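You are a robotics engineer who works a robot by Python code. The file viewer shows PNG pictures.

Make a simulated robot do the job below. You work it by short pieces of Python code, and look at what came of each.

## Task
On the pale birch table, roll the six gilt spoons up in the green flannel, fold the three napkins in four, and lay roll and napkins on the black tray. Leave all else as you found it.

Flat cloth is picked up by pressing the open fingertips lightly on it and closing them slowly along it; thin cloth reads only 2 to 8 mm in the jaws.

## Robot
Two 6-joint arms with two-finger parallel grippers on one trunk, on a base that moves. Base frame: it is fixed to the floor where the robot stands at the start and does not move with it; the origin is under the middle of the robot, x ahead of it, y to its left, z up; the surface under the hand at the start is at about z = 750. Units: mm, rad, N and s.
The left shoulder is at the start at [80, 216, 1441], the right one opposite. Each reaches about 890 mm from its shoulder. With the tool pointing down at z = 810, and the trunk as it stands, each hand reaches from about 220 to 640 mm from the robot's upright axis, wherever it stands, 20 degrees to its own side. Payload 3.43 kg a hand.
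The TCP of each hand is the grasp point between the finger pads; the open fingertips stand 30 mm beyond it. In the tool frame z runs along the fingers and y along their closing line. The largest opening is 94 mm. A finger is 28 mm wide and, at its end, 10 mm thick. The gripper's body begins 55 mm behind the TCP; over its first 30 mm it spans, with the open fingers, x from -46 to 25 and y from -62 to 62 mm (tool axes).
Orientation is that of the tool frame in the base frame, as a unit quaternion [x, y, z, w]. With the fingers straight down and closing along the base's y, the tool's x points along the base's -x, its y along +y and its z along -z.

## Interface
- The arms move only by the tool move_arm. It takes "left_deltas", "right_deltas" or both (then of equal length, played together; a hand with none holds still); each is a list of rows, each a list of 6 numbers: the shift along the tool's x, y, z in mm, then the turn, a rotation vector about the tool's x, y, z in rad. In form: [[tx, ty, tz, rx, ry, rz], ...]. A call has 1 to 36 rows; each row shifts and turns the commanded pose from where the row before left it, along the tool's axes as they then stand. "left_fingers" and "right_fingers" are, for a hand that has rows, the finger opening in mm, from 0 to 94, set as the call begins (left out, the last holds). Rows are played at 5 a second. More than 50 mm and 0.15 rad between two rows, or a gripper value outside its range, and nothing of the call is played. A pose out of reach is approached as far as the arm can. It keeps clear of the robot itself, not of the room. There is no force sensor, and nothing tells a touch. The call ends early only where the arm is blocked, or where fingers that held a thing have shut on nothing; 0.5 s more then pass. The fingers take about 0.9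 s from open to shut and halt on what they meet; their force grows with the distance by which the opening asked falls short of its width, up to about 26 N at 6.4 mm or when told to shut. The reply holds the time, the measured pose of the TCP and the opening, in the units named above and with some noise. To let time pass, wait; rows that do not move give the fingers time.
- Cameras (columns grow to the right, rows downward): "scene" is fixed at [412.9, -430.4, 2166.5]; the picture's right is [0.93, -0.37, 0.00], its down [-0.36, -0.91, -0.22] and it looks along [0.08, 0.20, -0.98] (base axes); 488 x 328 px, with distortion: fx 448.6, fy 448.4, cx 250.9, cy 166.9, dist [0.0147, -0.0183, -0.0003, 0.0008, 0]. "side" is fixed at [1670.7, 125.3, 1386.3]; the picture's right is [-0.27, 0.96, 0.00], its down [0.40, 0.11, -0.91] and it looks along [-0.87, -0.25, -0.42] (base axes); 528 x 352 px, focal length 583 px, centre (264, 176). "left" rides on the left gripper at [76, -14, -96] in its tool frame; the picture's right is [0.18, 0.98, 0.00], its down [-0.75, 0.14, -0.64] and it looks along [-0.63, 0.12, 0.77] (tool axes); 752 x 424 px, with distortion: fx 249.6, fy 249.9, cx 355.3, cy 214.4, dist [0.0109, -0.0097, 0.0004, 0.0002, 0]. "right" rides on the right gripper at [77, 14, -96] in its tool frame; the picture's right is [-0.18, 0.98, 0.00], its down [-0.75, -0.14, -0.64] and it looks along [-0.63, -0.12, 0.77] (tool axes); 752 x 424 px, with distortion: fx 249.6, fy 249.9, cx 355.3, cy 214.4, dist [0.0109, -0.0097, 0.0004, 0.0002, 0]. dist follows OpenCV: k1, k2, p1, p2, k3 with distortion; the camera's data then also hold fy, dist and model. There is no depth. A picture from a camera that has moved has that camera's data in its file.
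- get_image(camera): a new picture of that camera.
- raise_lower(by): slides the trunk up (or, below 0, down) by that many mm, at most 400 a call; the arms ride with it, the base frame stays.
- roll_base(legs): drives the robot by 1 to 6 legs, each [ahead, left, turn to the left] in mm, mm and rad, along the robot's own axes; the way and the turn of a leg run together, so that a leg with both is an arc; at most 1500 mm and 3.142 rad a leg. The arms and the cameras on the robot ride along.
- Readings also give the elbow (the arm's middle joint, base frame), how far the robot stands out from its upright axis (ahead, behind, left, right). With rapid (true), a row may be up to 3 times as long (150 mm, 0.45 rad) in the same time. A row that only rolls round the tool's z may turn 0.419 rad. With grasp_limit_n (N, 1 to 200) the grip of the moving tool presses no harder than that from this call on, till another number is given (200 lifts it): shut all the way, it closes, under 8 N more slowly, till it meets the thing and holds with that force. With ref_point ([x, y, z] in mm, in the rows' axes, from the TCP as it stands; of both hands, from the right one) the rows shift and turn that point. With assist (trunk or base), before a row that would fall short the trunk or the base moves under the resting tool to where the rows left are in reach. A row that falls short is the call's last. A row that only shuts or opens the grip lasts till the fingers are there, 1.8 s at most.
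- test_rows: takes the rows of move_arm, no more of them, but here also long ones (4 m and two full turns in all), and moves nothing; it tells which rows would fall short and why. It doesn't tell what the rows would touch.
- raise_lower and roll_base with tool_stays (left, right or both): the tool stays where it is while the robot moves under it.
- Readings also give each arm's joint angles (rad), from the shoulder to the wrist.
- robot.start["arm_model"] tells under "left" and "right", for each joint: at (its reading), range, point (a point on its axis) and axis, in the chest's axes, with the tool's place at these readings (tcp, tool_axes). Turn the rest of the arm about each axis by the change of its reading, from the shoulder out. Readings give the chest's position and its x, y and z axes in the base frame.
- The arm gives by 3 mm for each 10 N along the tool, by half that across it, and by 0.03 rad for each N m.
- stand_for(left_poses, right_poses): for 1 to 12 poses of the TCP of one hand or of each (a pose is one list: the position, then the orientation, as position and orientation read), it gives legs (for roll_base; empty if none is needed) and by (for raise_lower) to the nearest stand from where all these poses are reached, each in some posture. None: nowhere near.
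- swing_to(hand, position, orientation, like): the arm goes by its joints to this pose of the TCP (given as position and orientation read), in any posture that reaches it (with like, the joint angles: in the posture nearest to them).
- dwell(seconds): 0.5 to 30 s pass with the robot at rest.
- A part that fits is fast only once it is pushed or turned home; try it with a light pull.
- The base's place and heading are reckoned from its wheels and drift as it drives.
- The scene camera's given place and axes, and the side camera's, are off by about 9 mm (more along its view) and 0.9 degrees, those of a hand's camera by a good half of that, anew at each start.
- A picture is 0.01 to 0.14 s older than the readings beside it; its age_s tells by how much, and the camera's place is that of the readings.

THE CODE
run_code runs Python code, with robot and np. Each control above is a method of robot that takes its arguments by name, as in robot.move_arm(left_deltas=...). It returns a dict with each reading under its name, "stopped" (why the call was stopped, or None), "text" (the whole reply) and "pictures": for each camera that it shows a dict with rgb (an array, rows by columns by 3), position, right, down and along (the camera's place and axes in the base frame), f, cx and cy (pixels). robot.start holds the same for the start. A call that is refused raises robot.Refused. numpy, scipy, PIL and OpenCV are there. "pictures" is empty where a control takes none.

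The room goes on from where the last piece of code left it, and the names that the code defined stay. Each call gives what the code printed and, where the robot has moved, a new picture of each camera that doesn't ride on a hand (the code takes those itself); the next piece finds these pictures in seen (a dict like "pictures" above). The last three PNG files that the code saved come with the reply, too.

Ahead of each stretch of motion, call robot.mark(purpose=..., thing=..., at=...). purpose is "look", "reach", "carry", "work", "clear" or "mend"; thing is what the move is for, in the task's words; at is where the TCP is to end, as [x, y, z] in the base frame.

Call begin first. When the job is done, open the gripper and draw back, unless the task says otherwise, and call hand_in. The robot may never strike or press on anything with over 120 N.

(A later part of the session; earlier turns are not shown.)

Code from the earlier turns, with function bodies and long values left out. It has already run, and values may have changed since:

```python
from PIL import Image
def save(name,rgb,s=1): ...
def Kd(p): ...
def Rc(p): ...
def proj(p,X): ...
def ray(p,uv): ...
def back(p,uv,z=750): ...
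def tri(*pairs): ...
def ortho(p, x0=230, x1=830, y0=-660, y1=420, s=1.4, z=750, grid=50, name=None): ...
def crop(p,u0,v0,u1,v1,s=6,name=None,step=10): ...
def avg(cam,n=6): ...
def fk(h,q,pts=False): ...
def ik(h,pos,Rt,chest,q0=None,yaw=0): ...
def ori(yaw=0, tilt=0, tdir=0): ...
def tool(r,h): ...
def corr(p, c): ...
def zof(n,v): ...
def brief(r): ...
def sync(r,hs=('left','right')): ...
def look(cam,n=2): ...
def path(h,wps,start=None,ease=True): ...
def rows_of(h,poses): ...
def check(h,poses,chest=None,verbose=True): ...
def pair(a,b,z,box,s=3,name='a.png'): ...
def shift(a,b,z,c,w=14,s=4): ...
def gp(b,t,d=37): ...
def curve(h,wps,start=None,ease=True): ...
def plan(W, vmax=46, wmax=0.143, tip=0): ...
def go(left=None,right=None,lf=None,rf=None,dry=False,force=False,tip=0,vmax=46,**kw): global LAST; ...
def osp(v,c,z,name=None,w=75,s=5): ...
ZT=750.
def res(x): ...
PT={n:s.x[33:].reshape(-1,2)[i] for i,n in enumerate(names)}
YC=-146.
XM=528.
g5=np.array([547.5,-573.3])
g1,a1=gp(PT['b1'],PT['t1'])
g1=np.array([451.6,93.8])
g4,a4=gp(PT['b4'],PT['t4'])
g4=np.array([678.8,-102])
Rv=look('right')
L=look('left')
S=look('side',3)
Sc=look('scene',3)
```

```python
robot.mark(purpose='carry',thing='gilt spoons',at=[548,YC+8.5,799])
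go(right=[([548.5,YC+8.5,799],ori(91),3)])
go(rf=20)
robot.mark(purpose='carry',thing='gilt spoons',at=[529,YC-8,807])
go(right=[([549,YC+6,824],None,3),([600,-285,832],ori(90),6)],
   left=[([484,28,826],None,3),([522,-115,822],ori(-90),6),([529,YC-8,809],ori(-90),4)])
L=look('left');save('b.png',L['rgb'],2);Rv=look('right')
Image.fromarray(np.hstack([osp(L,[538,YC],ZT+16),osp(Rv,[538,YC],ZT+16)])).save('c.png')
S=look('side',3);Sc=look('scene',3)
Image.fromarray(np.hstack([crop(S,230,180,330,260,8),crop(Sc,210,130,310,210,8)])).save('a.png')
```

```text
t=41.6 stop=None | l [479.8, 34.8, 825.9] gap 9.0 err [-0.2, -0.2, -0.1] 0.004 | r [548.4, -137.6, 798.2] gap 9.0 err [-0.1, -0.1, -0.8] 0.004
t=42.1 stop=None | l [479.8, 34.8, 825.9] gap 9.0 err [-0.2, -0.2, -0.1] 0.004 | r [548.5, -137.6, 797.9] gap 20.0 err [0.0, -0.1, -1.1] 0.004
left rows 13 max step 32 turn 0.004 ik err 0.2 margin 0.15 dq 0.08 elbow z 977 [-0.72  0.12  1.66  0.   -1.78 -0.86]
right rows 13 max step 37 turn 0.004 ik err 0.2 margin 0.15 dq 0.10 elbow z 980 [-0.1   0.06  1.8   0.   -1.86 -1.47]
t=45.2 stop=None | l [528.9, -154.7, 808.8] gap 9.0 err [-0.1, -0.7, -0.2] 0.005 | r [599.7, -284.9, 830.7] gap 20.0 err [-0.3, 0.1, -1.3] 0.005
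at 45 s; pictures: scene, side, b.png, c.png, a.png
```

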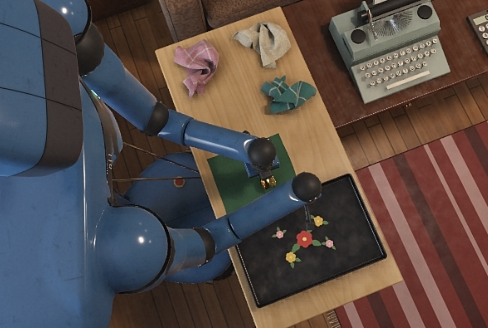

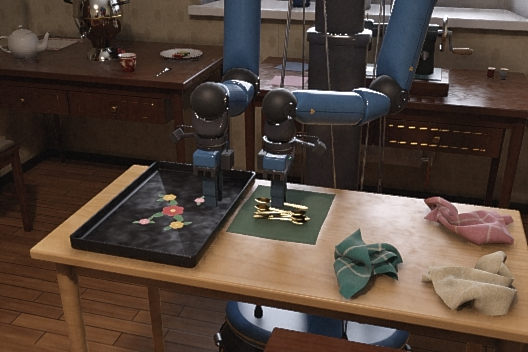

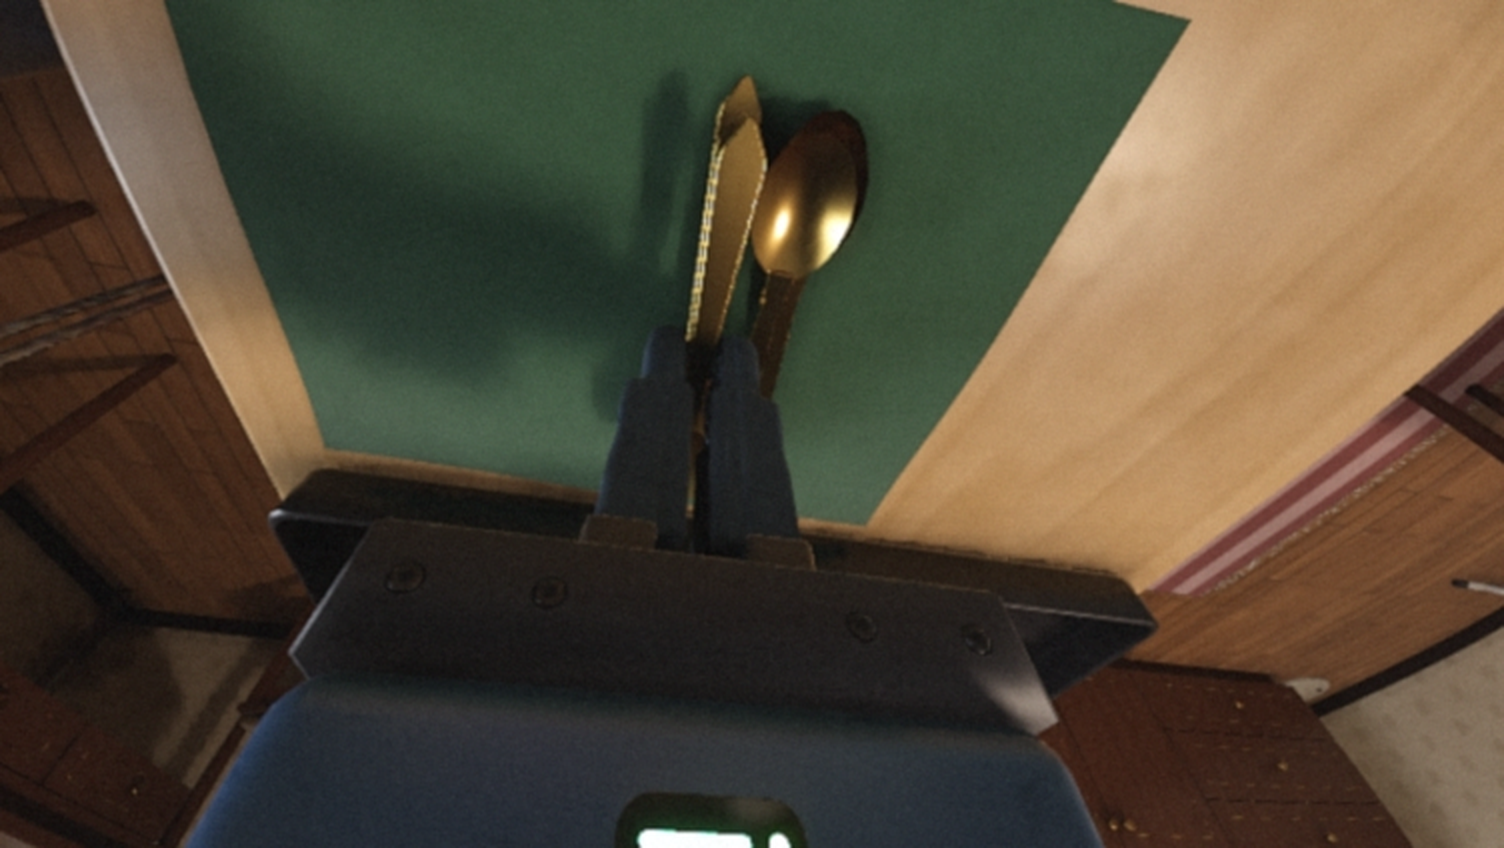

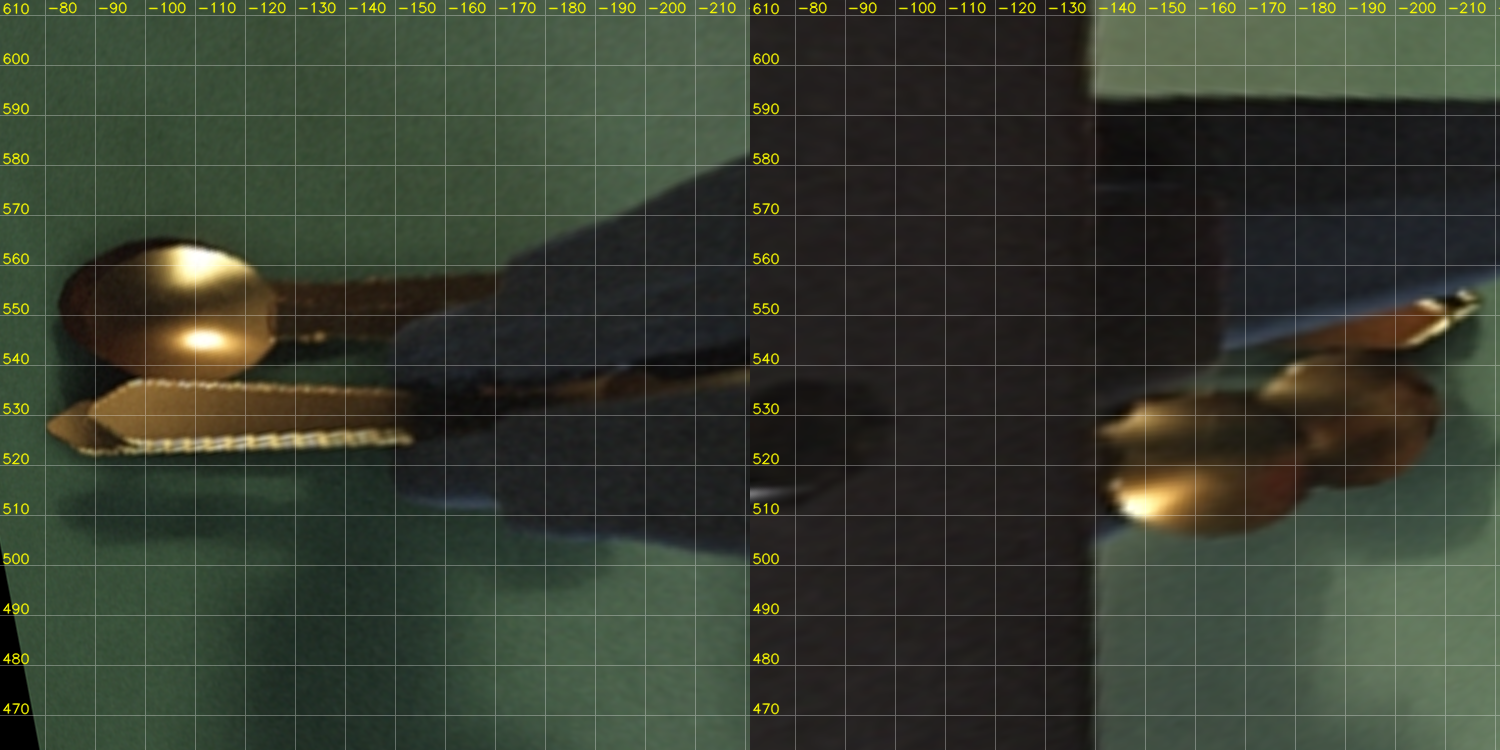

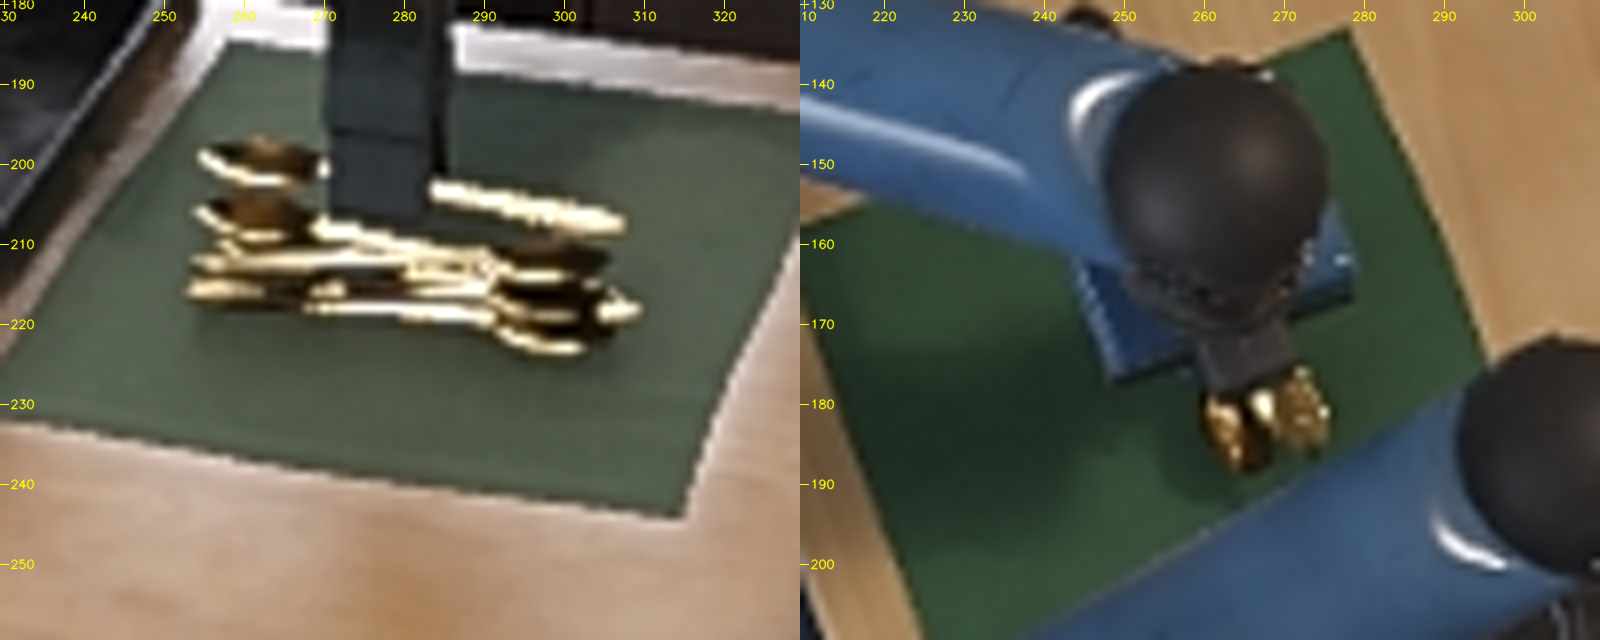

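```python
robot.mark(purpose='carry',thing='gilt spoons',at=[529.5,YC-8,799.5])
go(left=[([529.7,YC-7.5,799.5],None,3)])
go(lf=19)
YL=-80.;YR=-212.
robot.mark(purpose='reach',thing='green flannel',at=[614,YL,800])
go(left=[([530,YC-6,822],None,3),([595,YL-8,822],None,4),([614.5,YL,797],ori(-90),3)],
   right=[([601,-283,832],None,3),([608,-235,824],None,4),([612.5,YR,798],ori(90),3)],rf=30)
L=look('left');save('b.png',L['rgb'],2);Rv=look('right');save('a.png',Rv['rgb'],2)
Image.fromarray(np.hstack([osp(L,[580,-110],ZT+1.5),osp(Rv,[580,-190],ZT+1.5)])).save('c.png')
```

```text
t=46.0 stop=None | l [529.5, -154.0, 799.5] gap 9.0 err [-0.2, -0.5, 0.0] 0.005 | r [599.6, -285.0, 830.7] gap 20.0 err [-0.4, 0.0, -1.3] 0.005
t=46.6 stop=None | l [529.6, -154.0, 799.1] gap 19.0 err [-0.1, -0.5, -0.4] 0.005 | r [599.7, -285.0, 830.7] gap 20.0 err [-0.3, 0.0, -1.3] 0.005
left rows 10 max step 31 turn 0.000 ik err 0.2 margin 0.19 dq 0.07 elbow z 985 [-0.45  0.2   1.51 -0.   -1.71 -1.12]
right rows 10 max step 16 turn 0.000 ik err 0.1 margin 0.15 dq 0.05 elbow z 981 [-0.28  0.12  1.62  0.   -1.74 -1.29]
t=49.2 stop=None | l [614.1, -80.6, 797.0] gap 19.0 err [-0.4, -0.6, 0.0] 0.005 | r [612.3, -212.4, 797.3] gap 30.0 err [-0.2, -0.4, -0.7] 0.002
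at 49 s; pictures: scene, side, b.png, a.png, c.png
```

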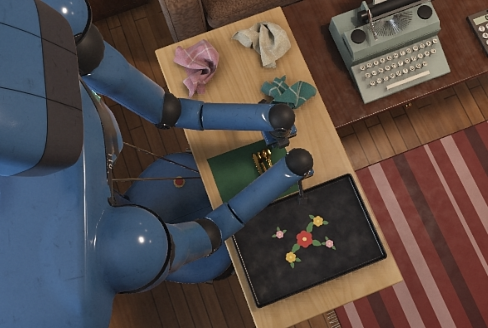

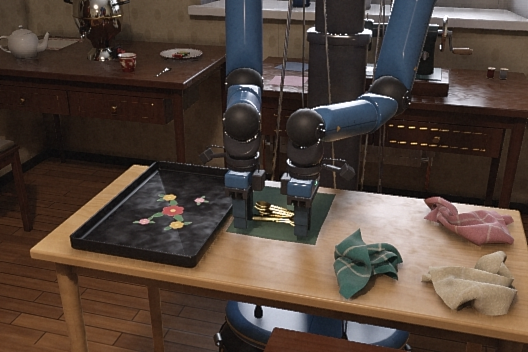

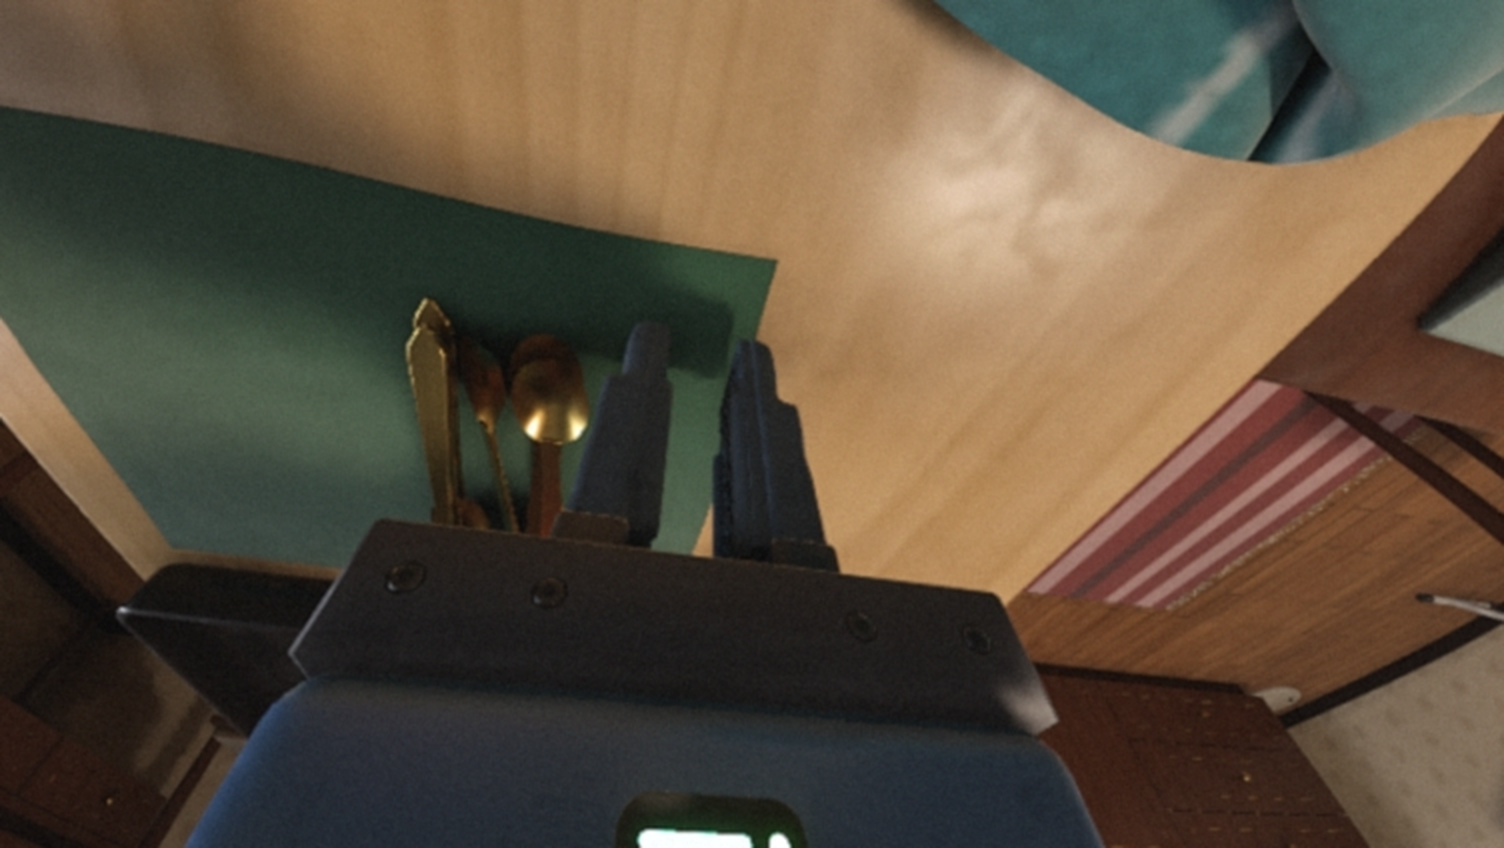

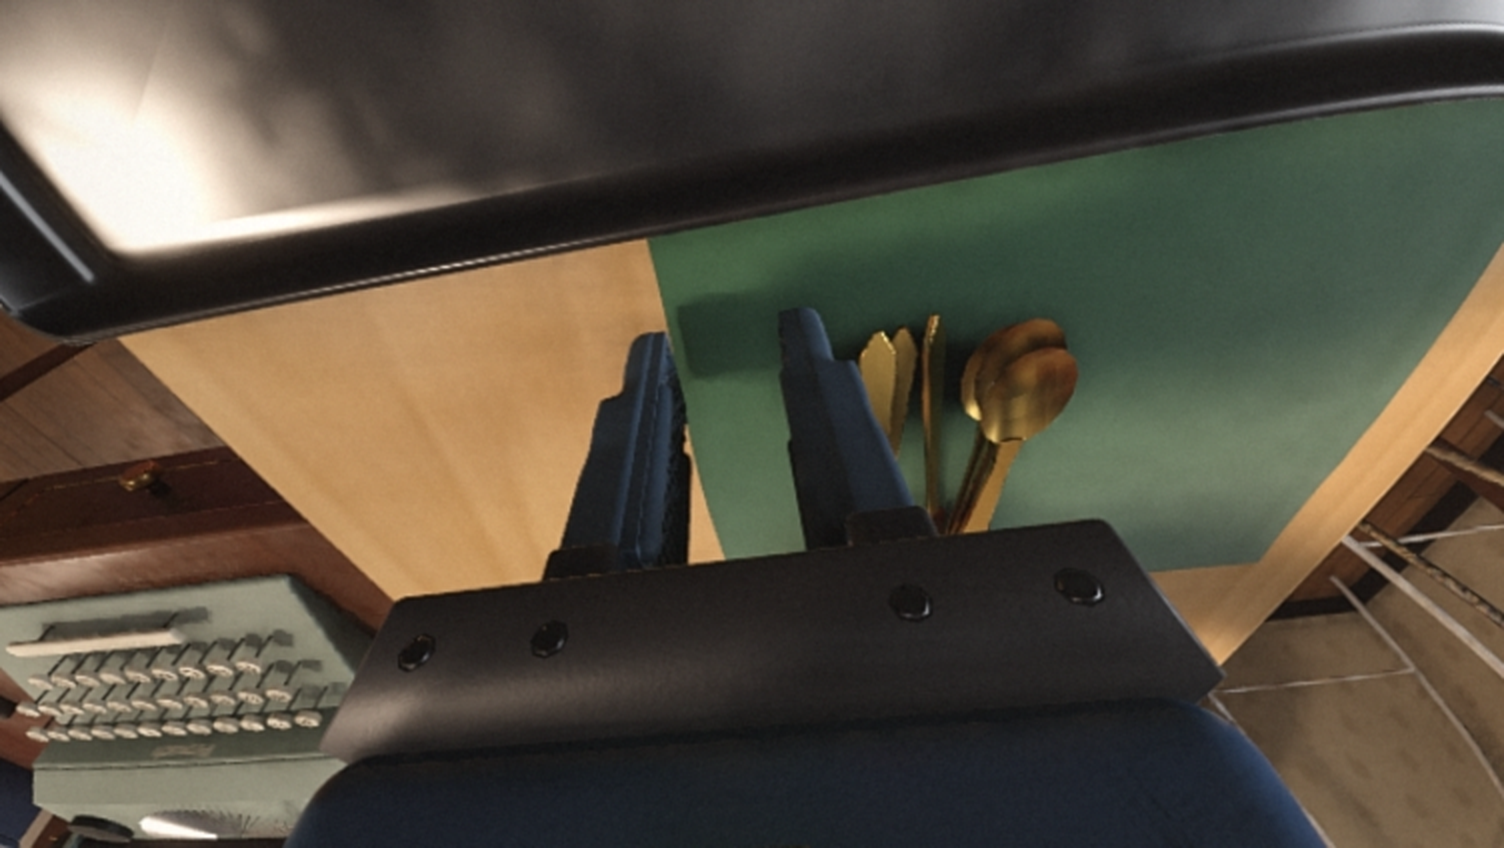

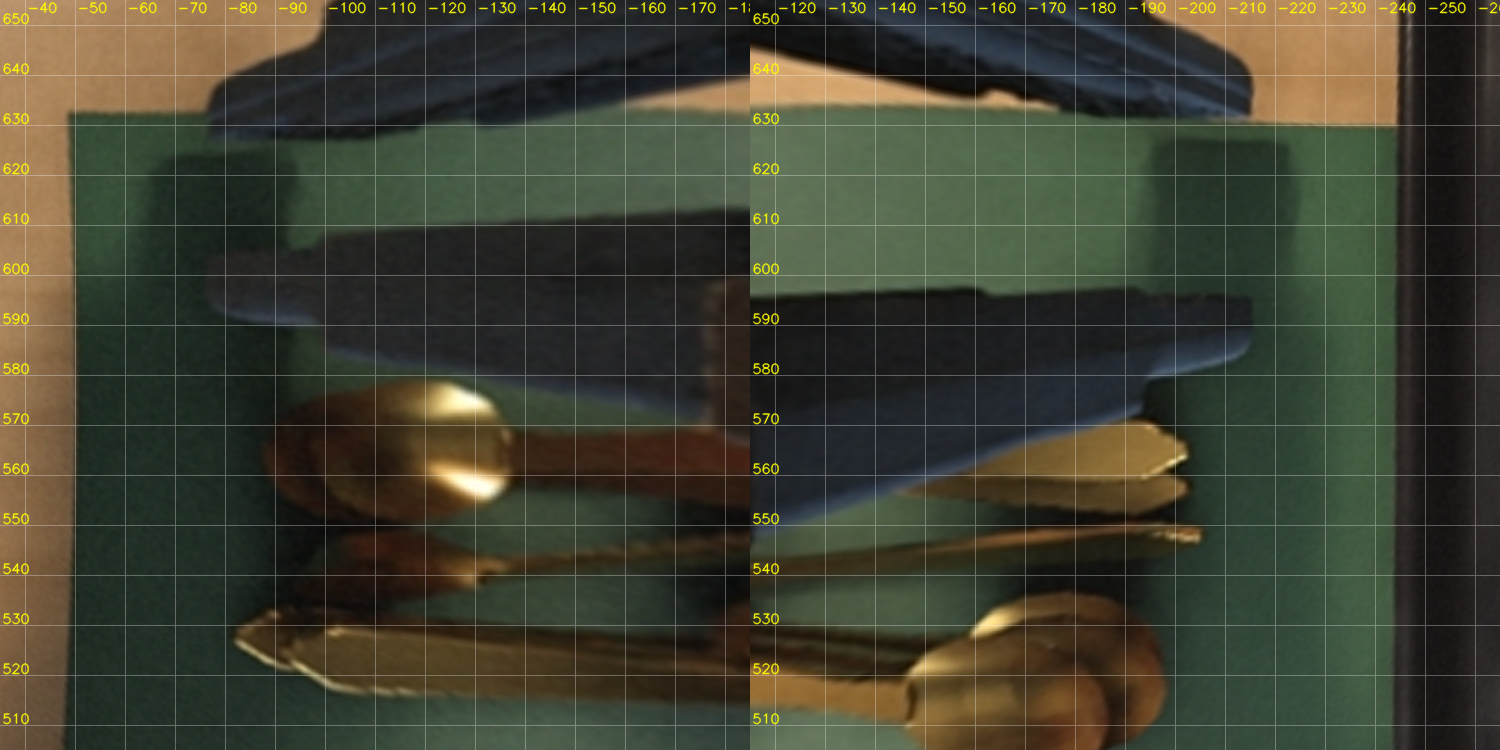

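```python
robot.mark(purpose='mend',thing='gilt spoons',at=[534,YC,783.5])
go(left=[([612,-86,818],None,3),([545,-140,820],None,5),([534,YC,806],None,2)],
   right=[([612,-222,818],None,3),([612,-268,822],None,4)])
go(left=[([534,YC,804],None,4)],lf=90)
L=look('left');save('b.png',L['rgb'],2)
osp(L,[540,YC],ZT+14,'c.png',w=90)
S=look('side',3);Sc=look('scene',3)
Image.fromarray(np.hstack([crop(S,230,180,330,260,8),crop(Sc,210,130,310,210,8)])).save('a.png')
```

```text
left rows 10 max step 23 turn 0.000 ik err 0.2 margin 0.20 dq 0.05 elbow z 985 [-0.69  0.11  1.65  0.   -1.77 -0.88]
right rows 10 max step 16 turn 0.000 ik err 0.1 margin 0.18 dq 0.04 elbow z 983 [-0.14  0.09  1.73  0.   -1.82 -1.42]
t=51.6 stop=None | l [533.0, -146.7, 804.8] gap 19.0 err [-1.0, -0.7, -1.2] 0.003 | r [612.0, -267.9, 821.3] gap 30.0 err [0.0, 0.1, -0.7] 0.002
left rows 4 max step 1 turn 0.000 ik err 0.0 margin 0.24 dq 0.00 elbow z 985 [-0.69  0.11  1.65  0.   -1.76 -0.88]
t=53.7 stop=None | l [533.8, -146.8, 803.7] gap 90.2 err [-0.2, -0.8, -0.3] 0.005 | r [612.0, -267.9, 821.4] gap 30.0 err [0.0, 0.1, -0.6] 0.005
at 54 s; pictures: scene, side, b.png, c.png, a.png
```

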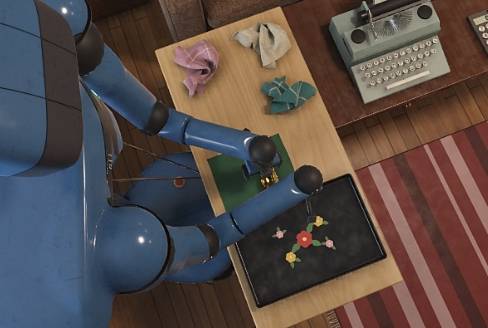

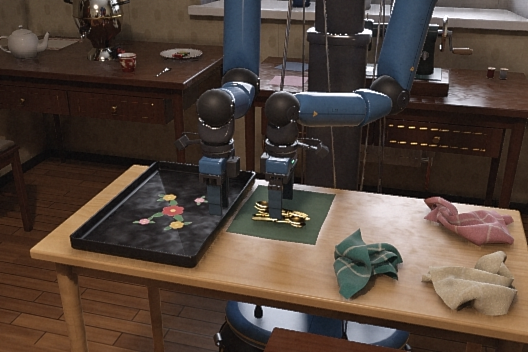

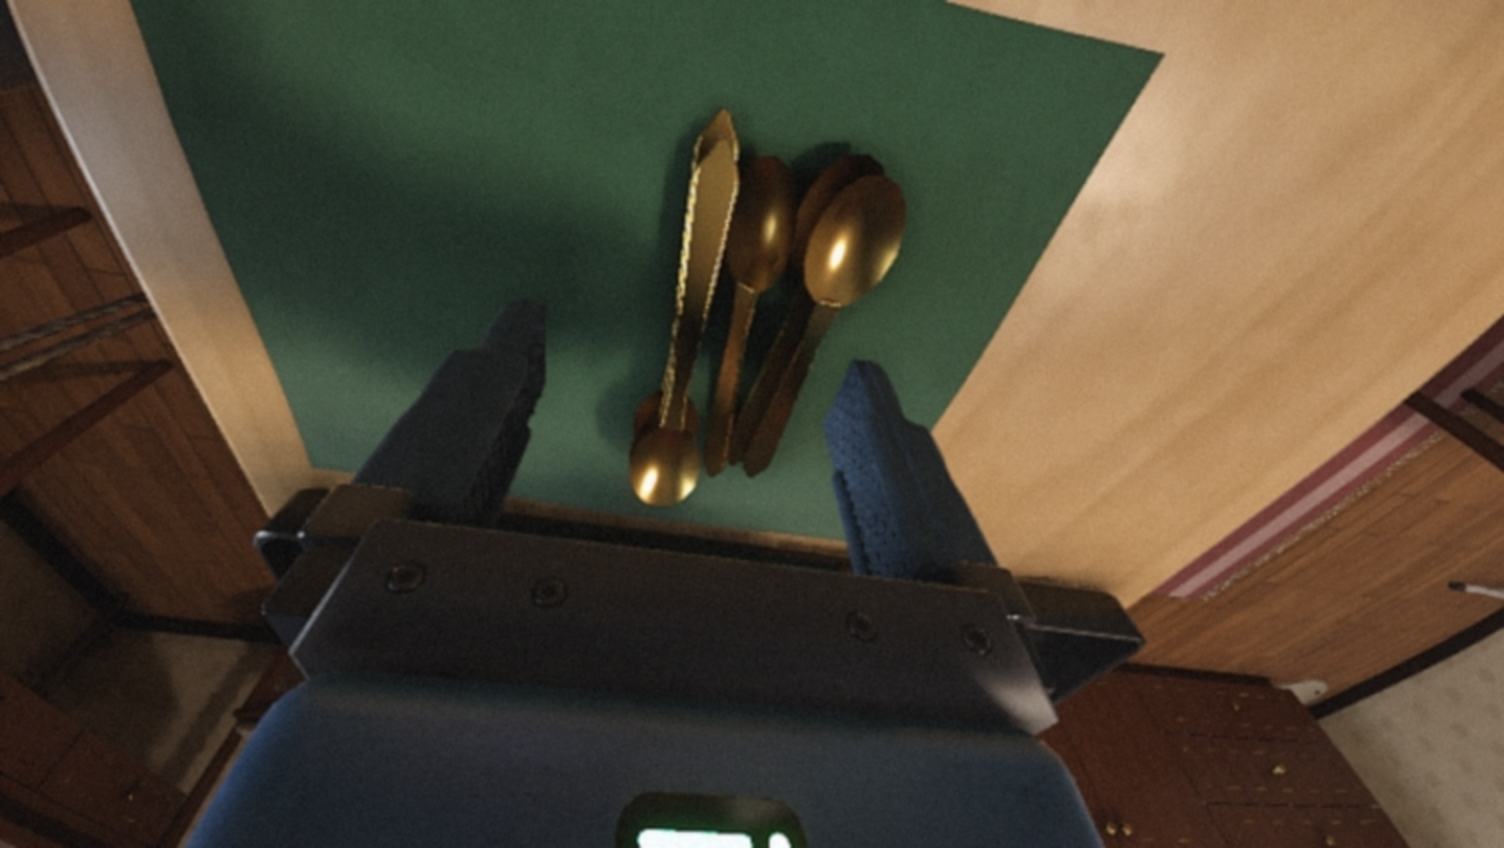

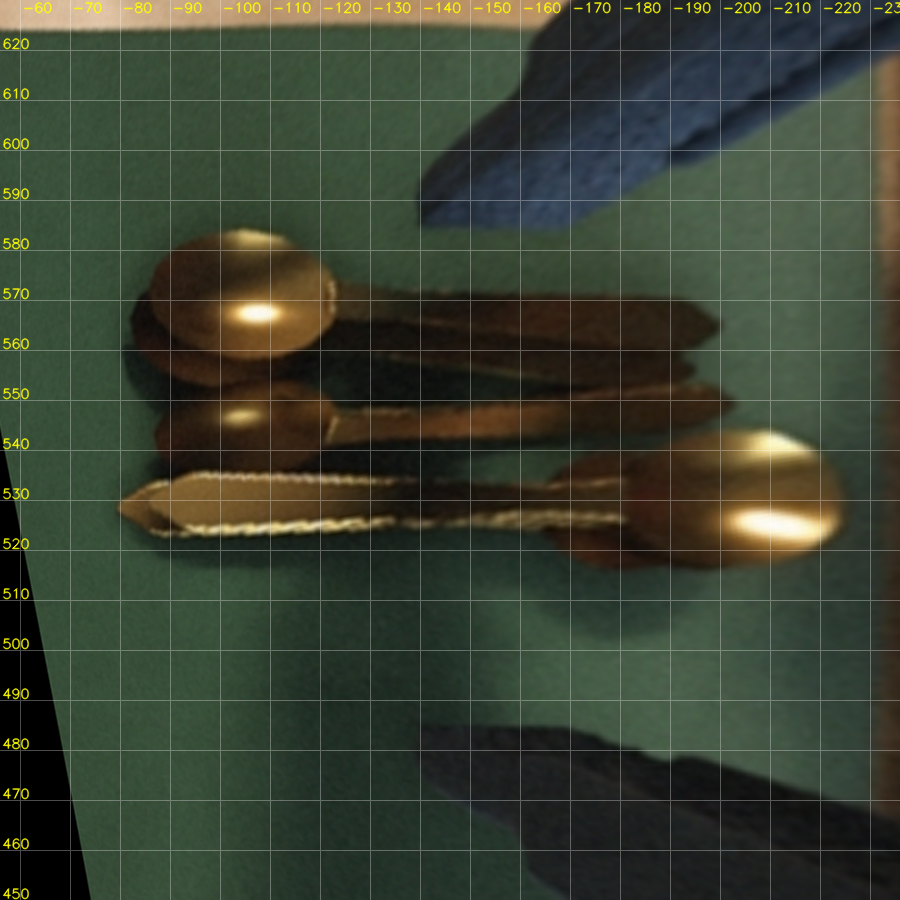

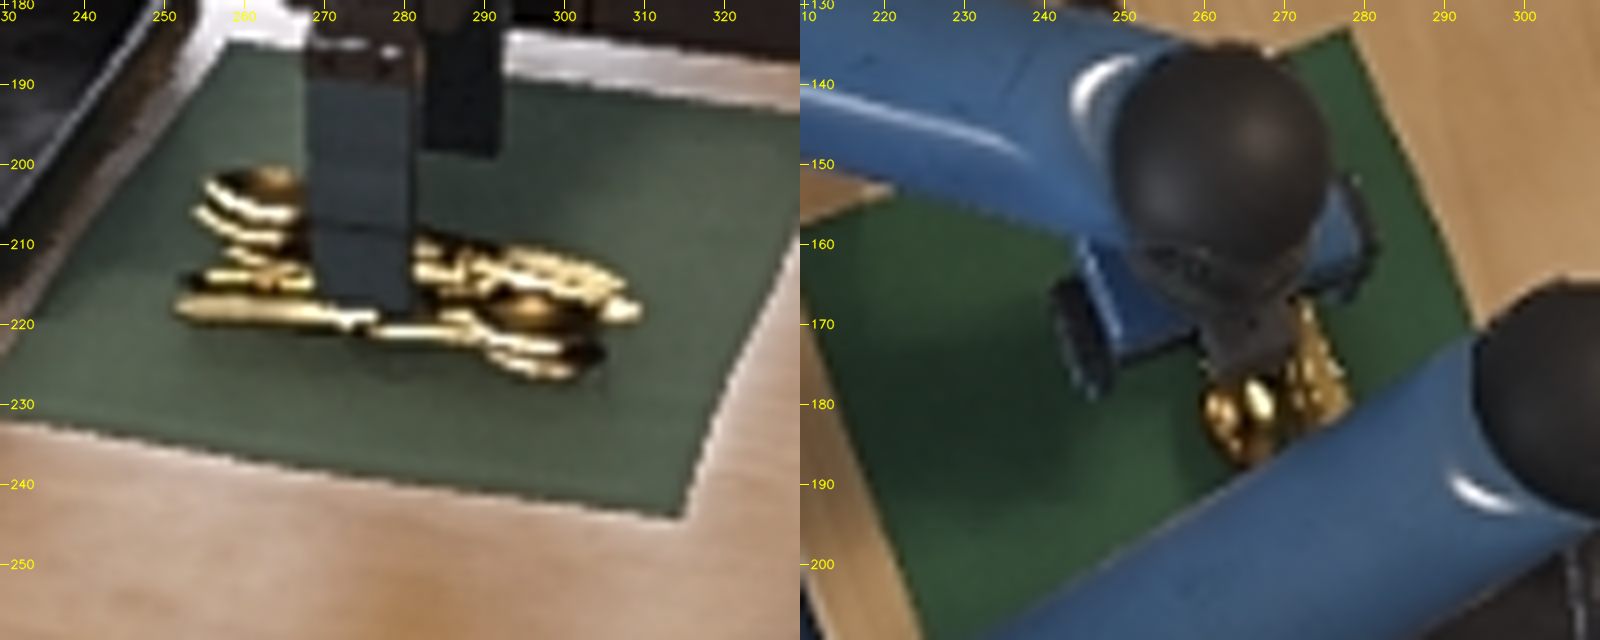

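```python
go(left=[([535.5,YC+3,790],None,2),([535.5,YC+3,783.5],None,2)])
go(lf=32,grasp_limit_n=6)
L=look('left');save('b.png',L['rgb'],2)
osp(L,[540,YC],ZT+14,'c.png',w=90)
S=look('side',3);Sc=look('scene',3)
Image.fromarray(np.hstack([crop(S,230,180,330,260,8),crop(Sc,210,130,310,210,8)])).save('a.png')
```

```text
left rows 4 max step 8 turn 0.000 ik err 0.1 margin 0.26 dq 0.02 elbow z 985 [-0.69  0.11  1.59  0.   -1.7  -0.89]
t=54.7 stop=None | l [534.9, -143.1, 782.7] gap 90.2 err [-0.6, -0.1, -0.8] 0.005 | r [612.0, -267.9, 821.4] gap 30.0 err [0.0, 0.1, -0.6] 0.005
t=59.9 stop=None | l [535.5, -143.4, 783.3] gap 36.5 err [0.0, -0.4, -0.2] 0.003 | r [612.0, -267.9, 821.3] gap 30.0 err [0.0, 0.1, -0.7] 0.005
at 60 s; pictures: scene, side, b.png, c.png, a.png
```

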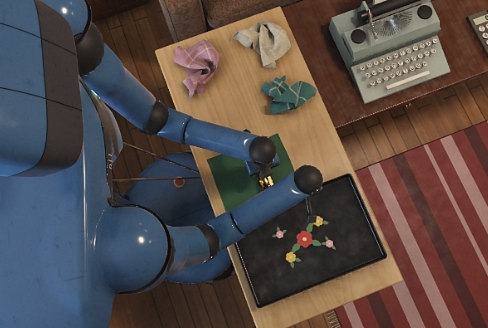

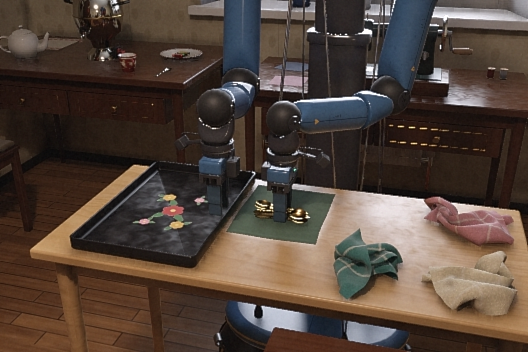

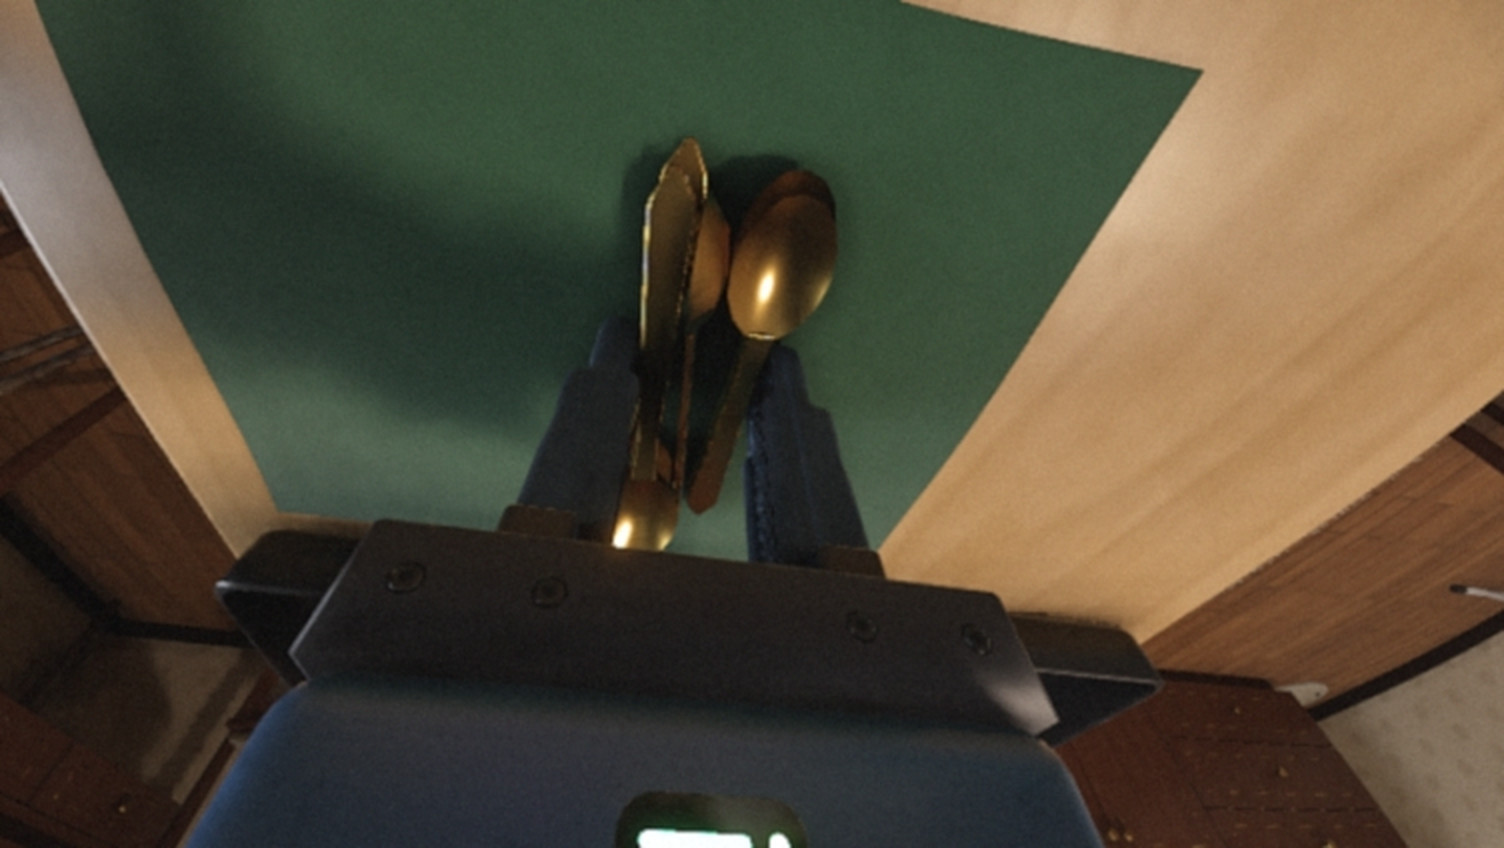

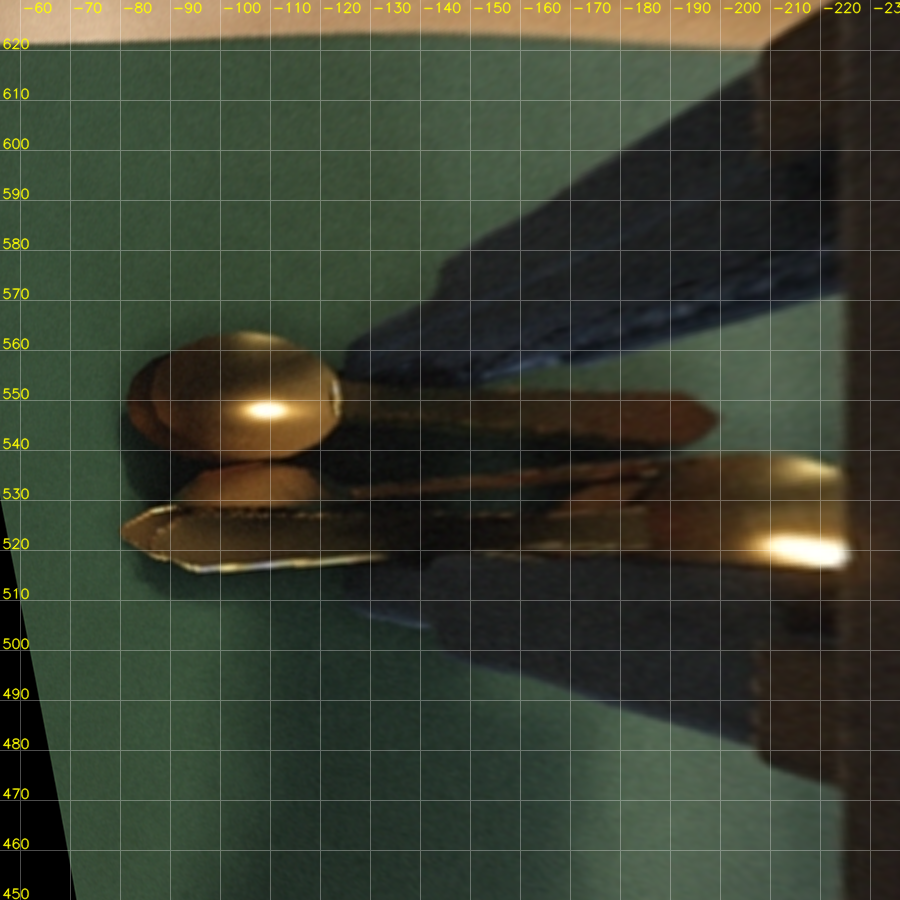

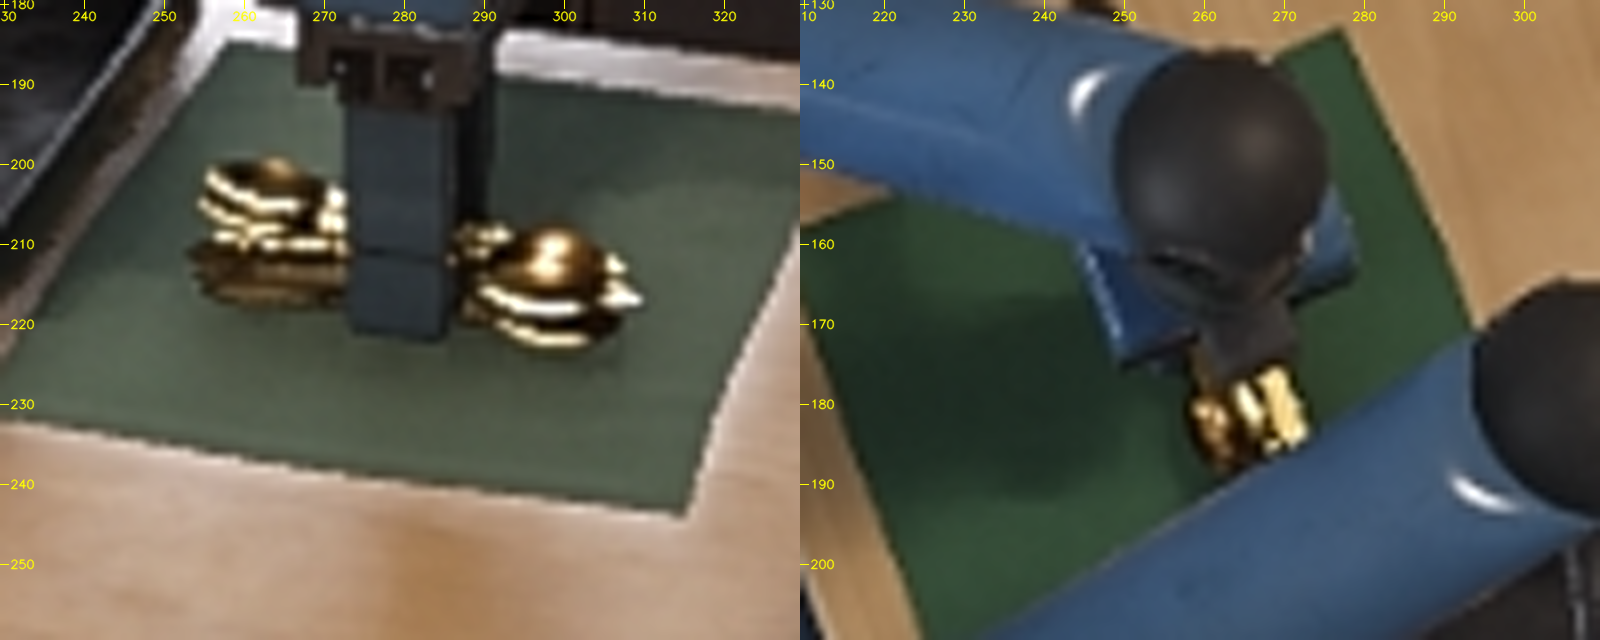

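```python
go(left=[([532,YC+3,785],None,2),([526,YC+3,784.5],None,2),([526,YC+3,783.3],None,1)])
go(lf=46)
robot.mark(purpose='reach',thing='green flannel',at=[613,YL,795])
go(left=[([526,YC+3,818],None,4),([570,-105,822],None,3)])
go(left=[([600,YL-4,816],None,3),([613,YL,795],ori(-90),3)],
   right=[([611,-225,818],None,3),([611,YR,796],ori(90),3)],lf=30)
L=look('left');save('b.png',L['rgb'],2);Rv=look('right');save('a.png',Rv['rgb'],2)
Image.fromarray(np.hstack([osp(L,[570,-110],ZT+1.5),osp(Rv,[570,-190],ZT+1.5)])).save('c.png')
```

```text
left rows 5 max step 4 turn 0.000 ik err 0.0 margin 0.30 dq 0.01 elbow z 983 [-0.7   0.09  1.61  0.   -1.7  -0.87]
t=61.3 stop=None | l [525.3, -143.5, 783.0] gap 36.5 err [-0.7, -0.5, -0.3] 0.003 | r [612.1, -267.9, 821.4] gap 30.0 err [0.1, 0.1, -0.6] 0.005
t=61.9 stop=None | l [525.6, -143.6, 782.7] gap 46.5 err [-0.4, -0.6, -0.6] 0.003 | r [612.0, -267.9, 821.3] gap 30.0 err [0.0, 0.1, -0.7] 0.005
left rows 7 max step 28 turn 0.000 ik err 0.2 margin 0.19 dq 0.07 elbow z 983 [-0.56  0.13  1.68  0.   -1.81 -1.02]
t=63.7 stop=None | l [569.5, -105.4, 822.0] gap 46.5 err [-0.5, -0.4, 0.0] 0.003 | r [611.9, -267.9, 821.4] gap 30.0 err [-0.1, 0.1, -0.6] 0.005
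left rows 6 max step 16 turn 0.000 ik err 0.2 margin 0.20 dq 0.04 elbow z 987 [-0.45  0.2   1.51 -0.   -1.71 -1.12]
right rows 6 max step 19 turn 0.000 ik err 0.2 margin 0.19 dq 0.05 elbow z 984 [-0.28  0.12  1.62  0.   -1.74 -1.28]
t=65.4 stop=None | l [612.6, -80.5, 794.6] gap 31.5 err [-0.4, -0.5, -0.4] 0.005 | r [610.5, -211.6, 794.9] gap 30.0 err [-0.5, 0.4, -1.1] 0.002
at 65 s; pictures: scene, side, b.png, a.png, c.png
```

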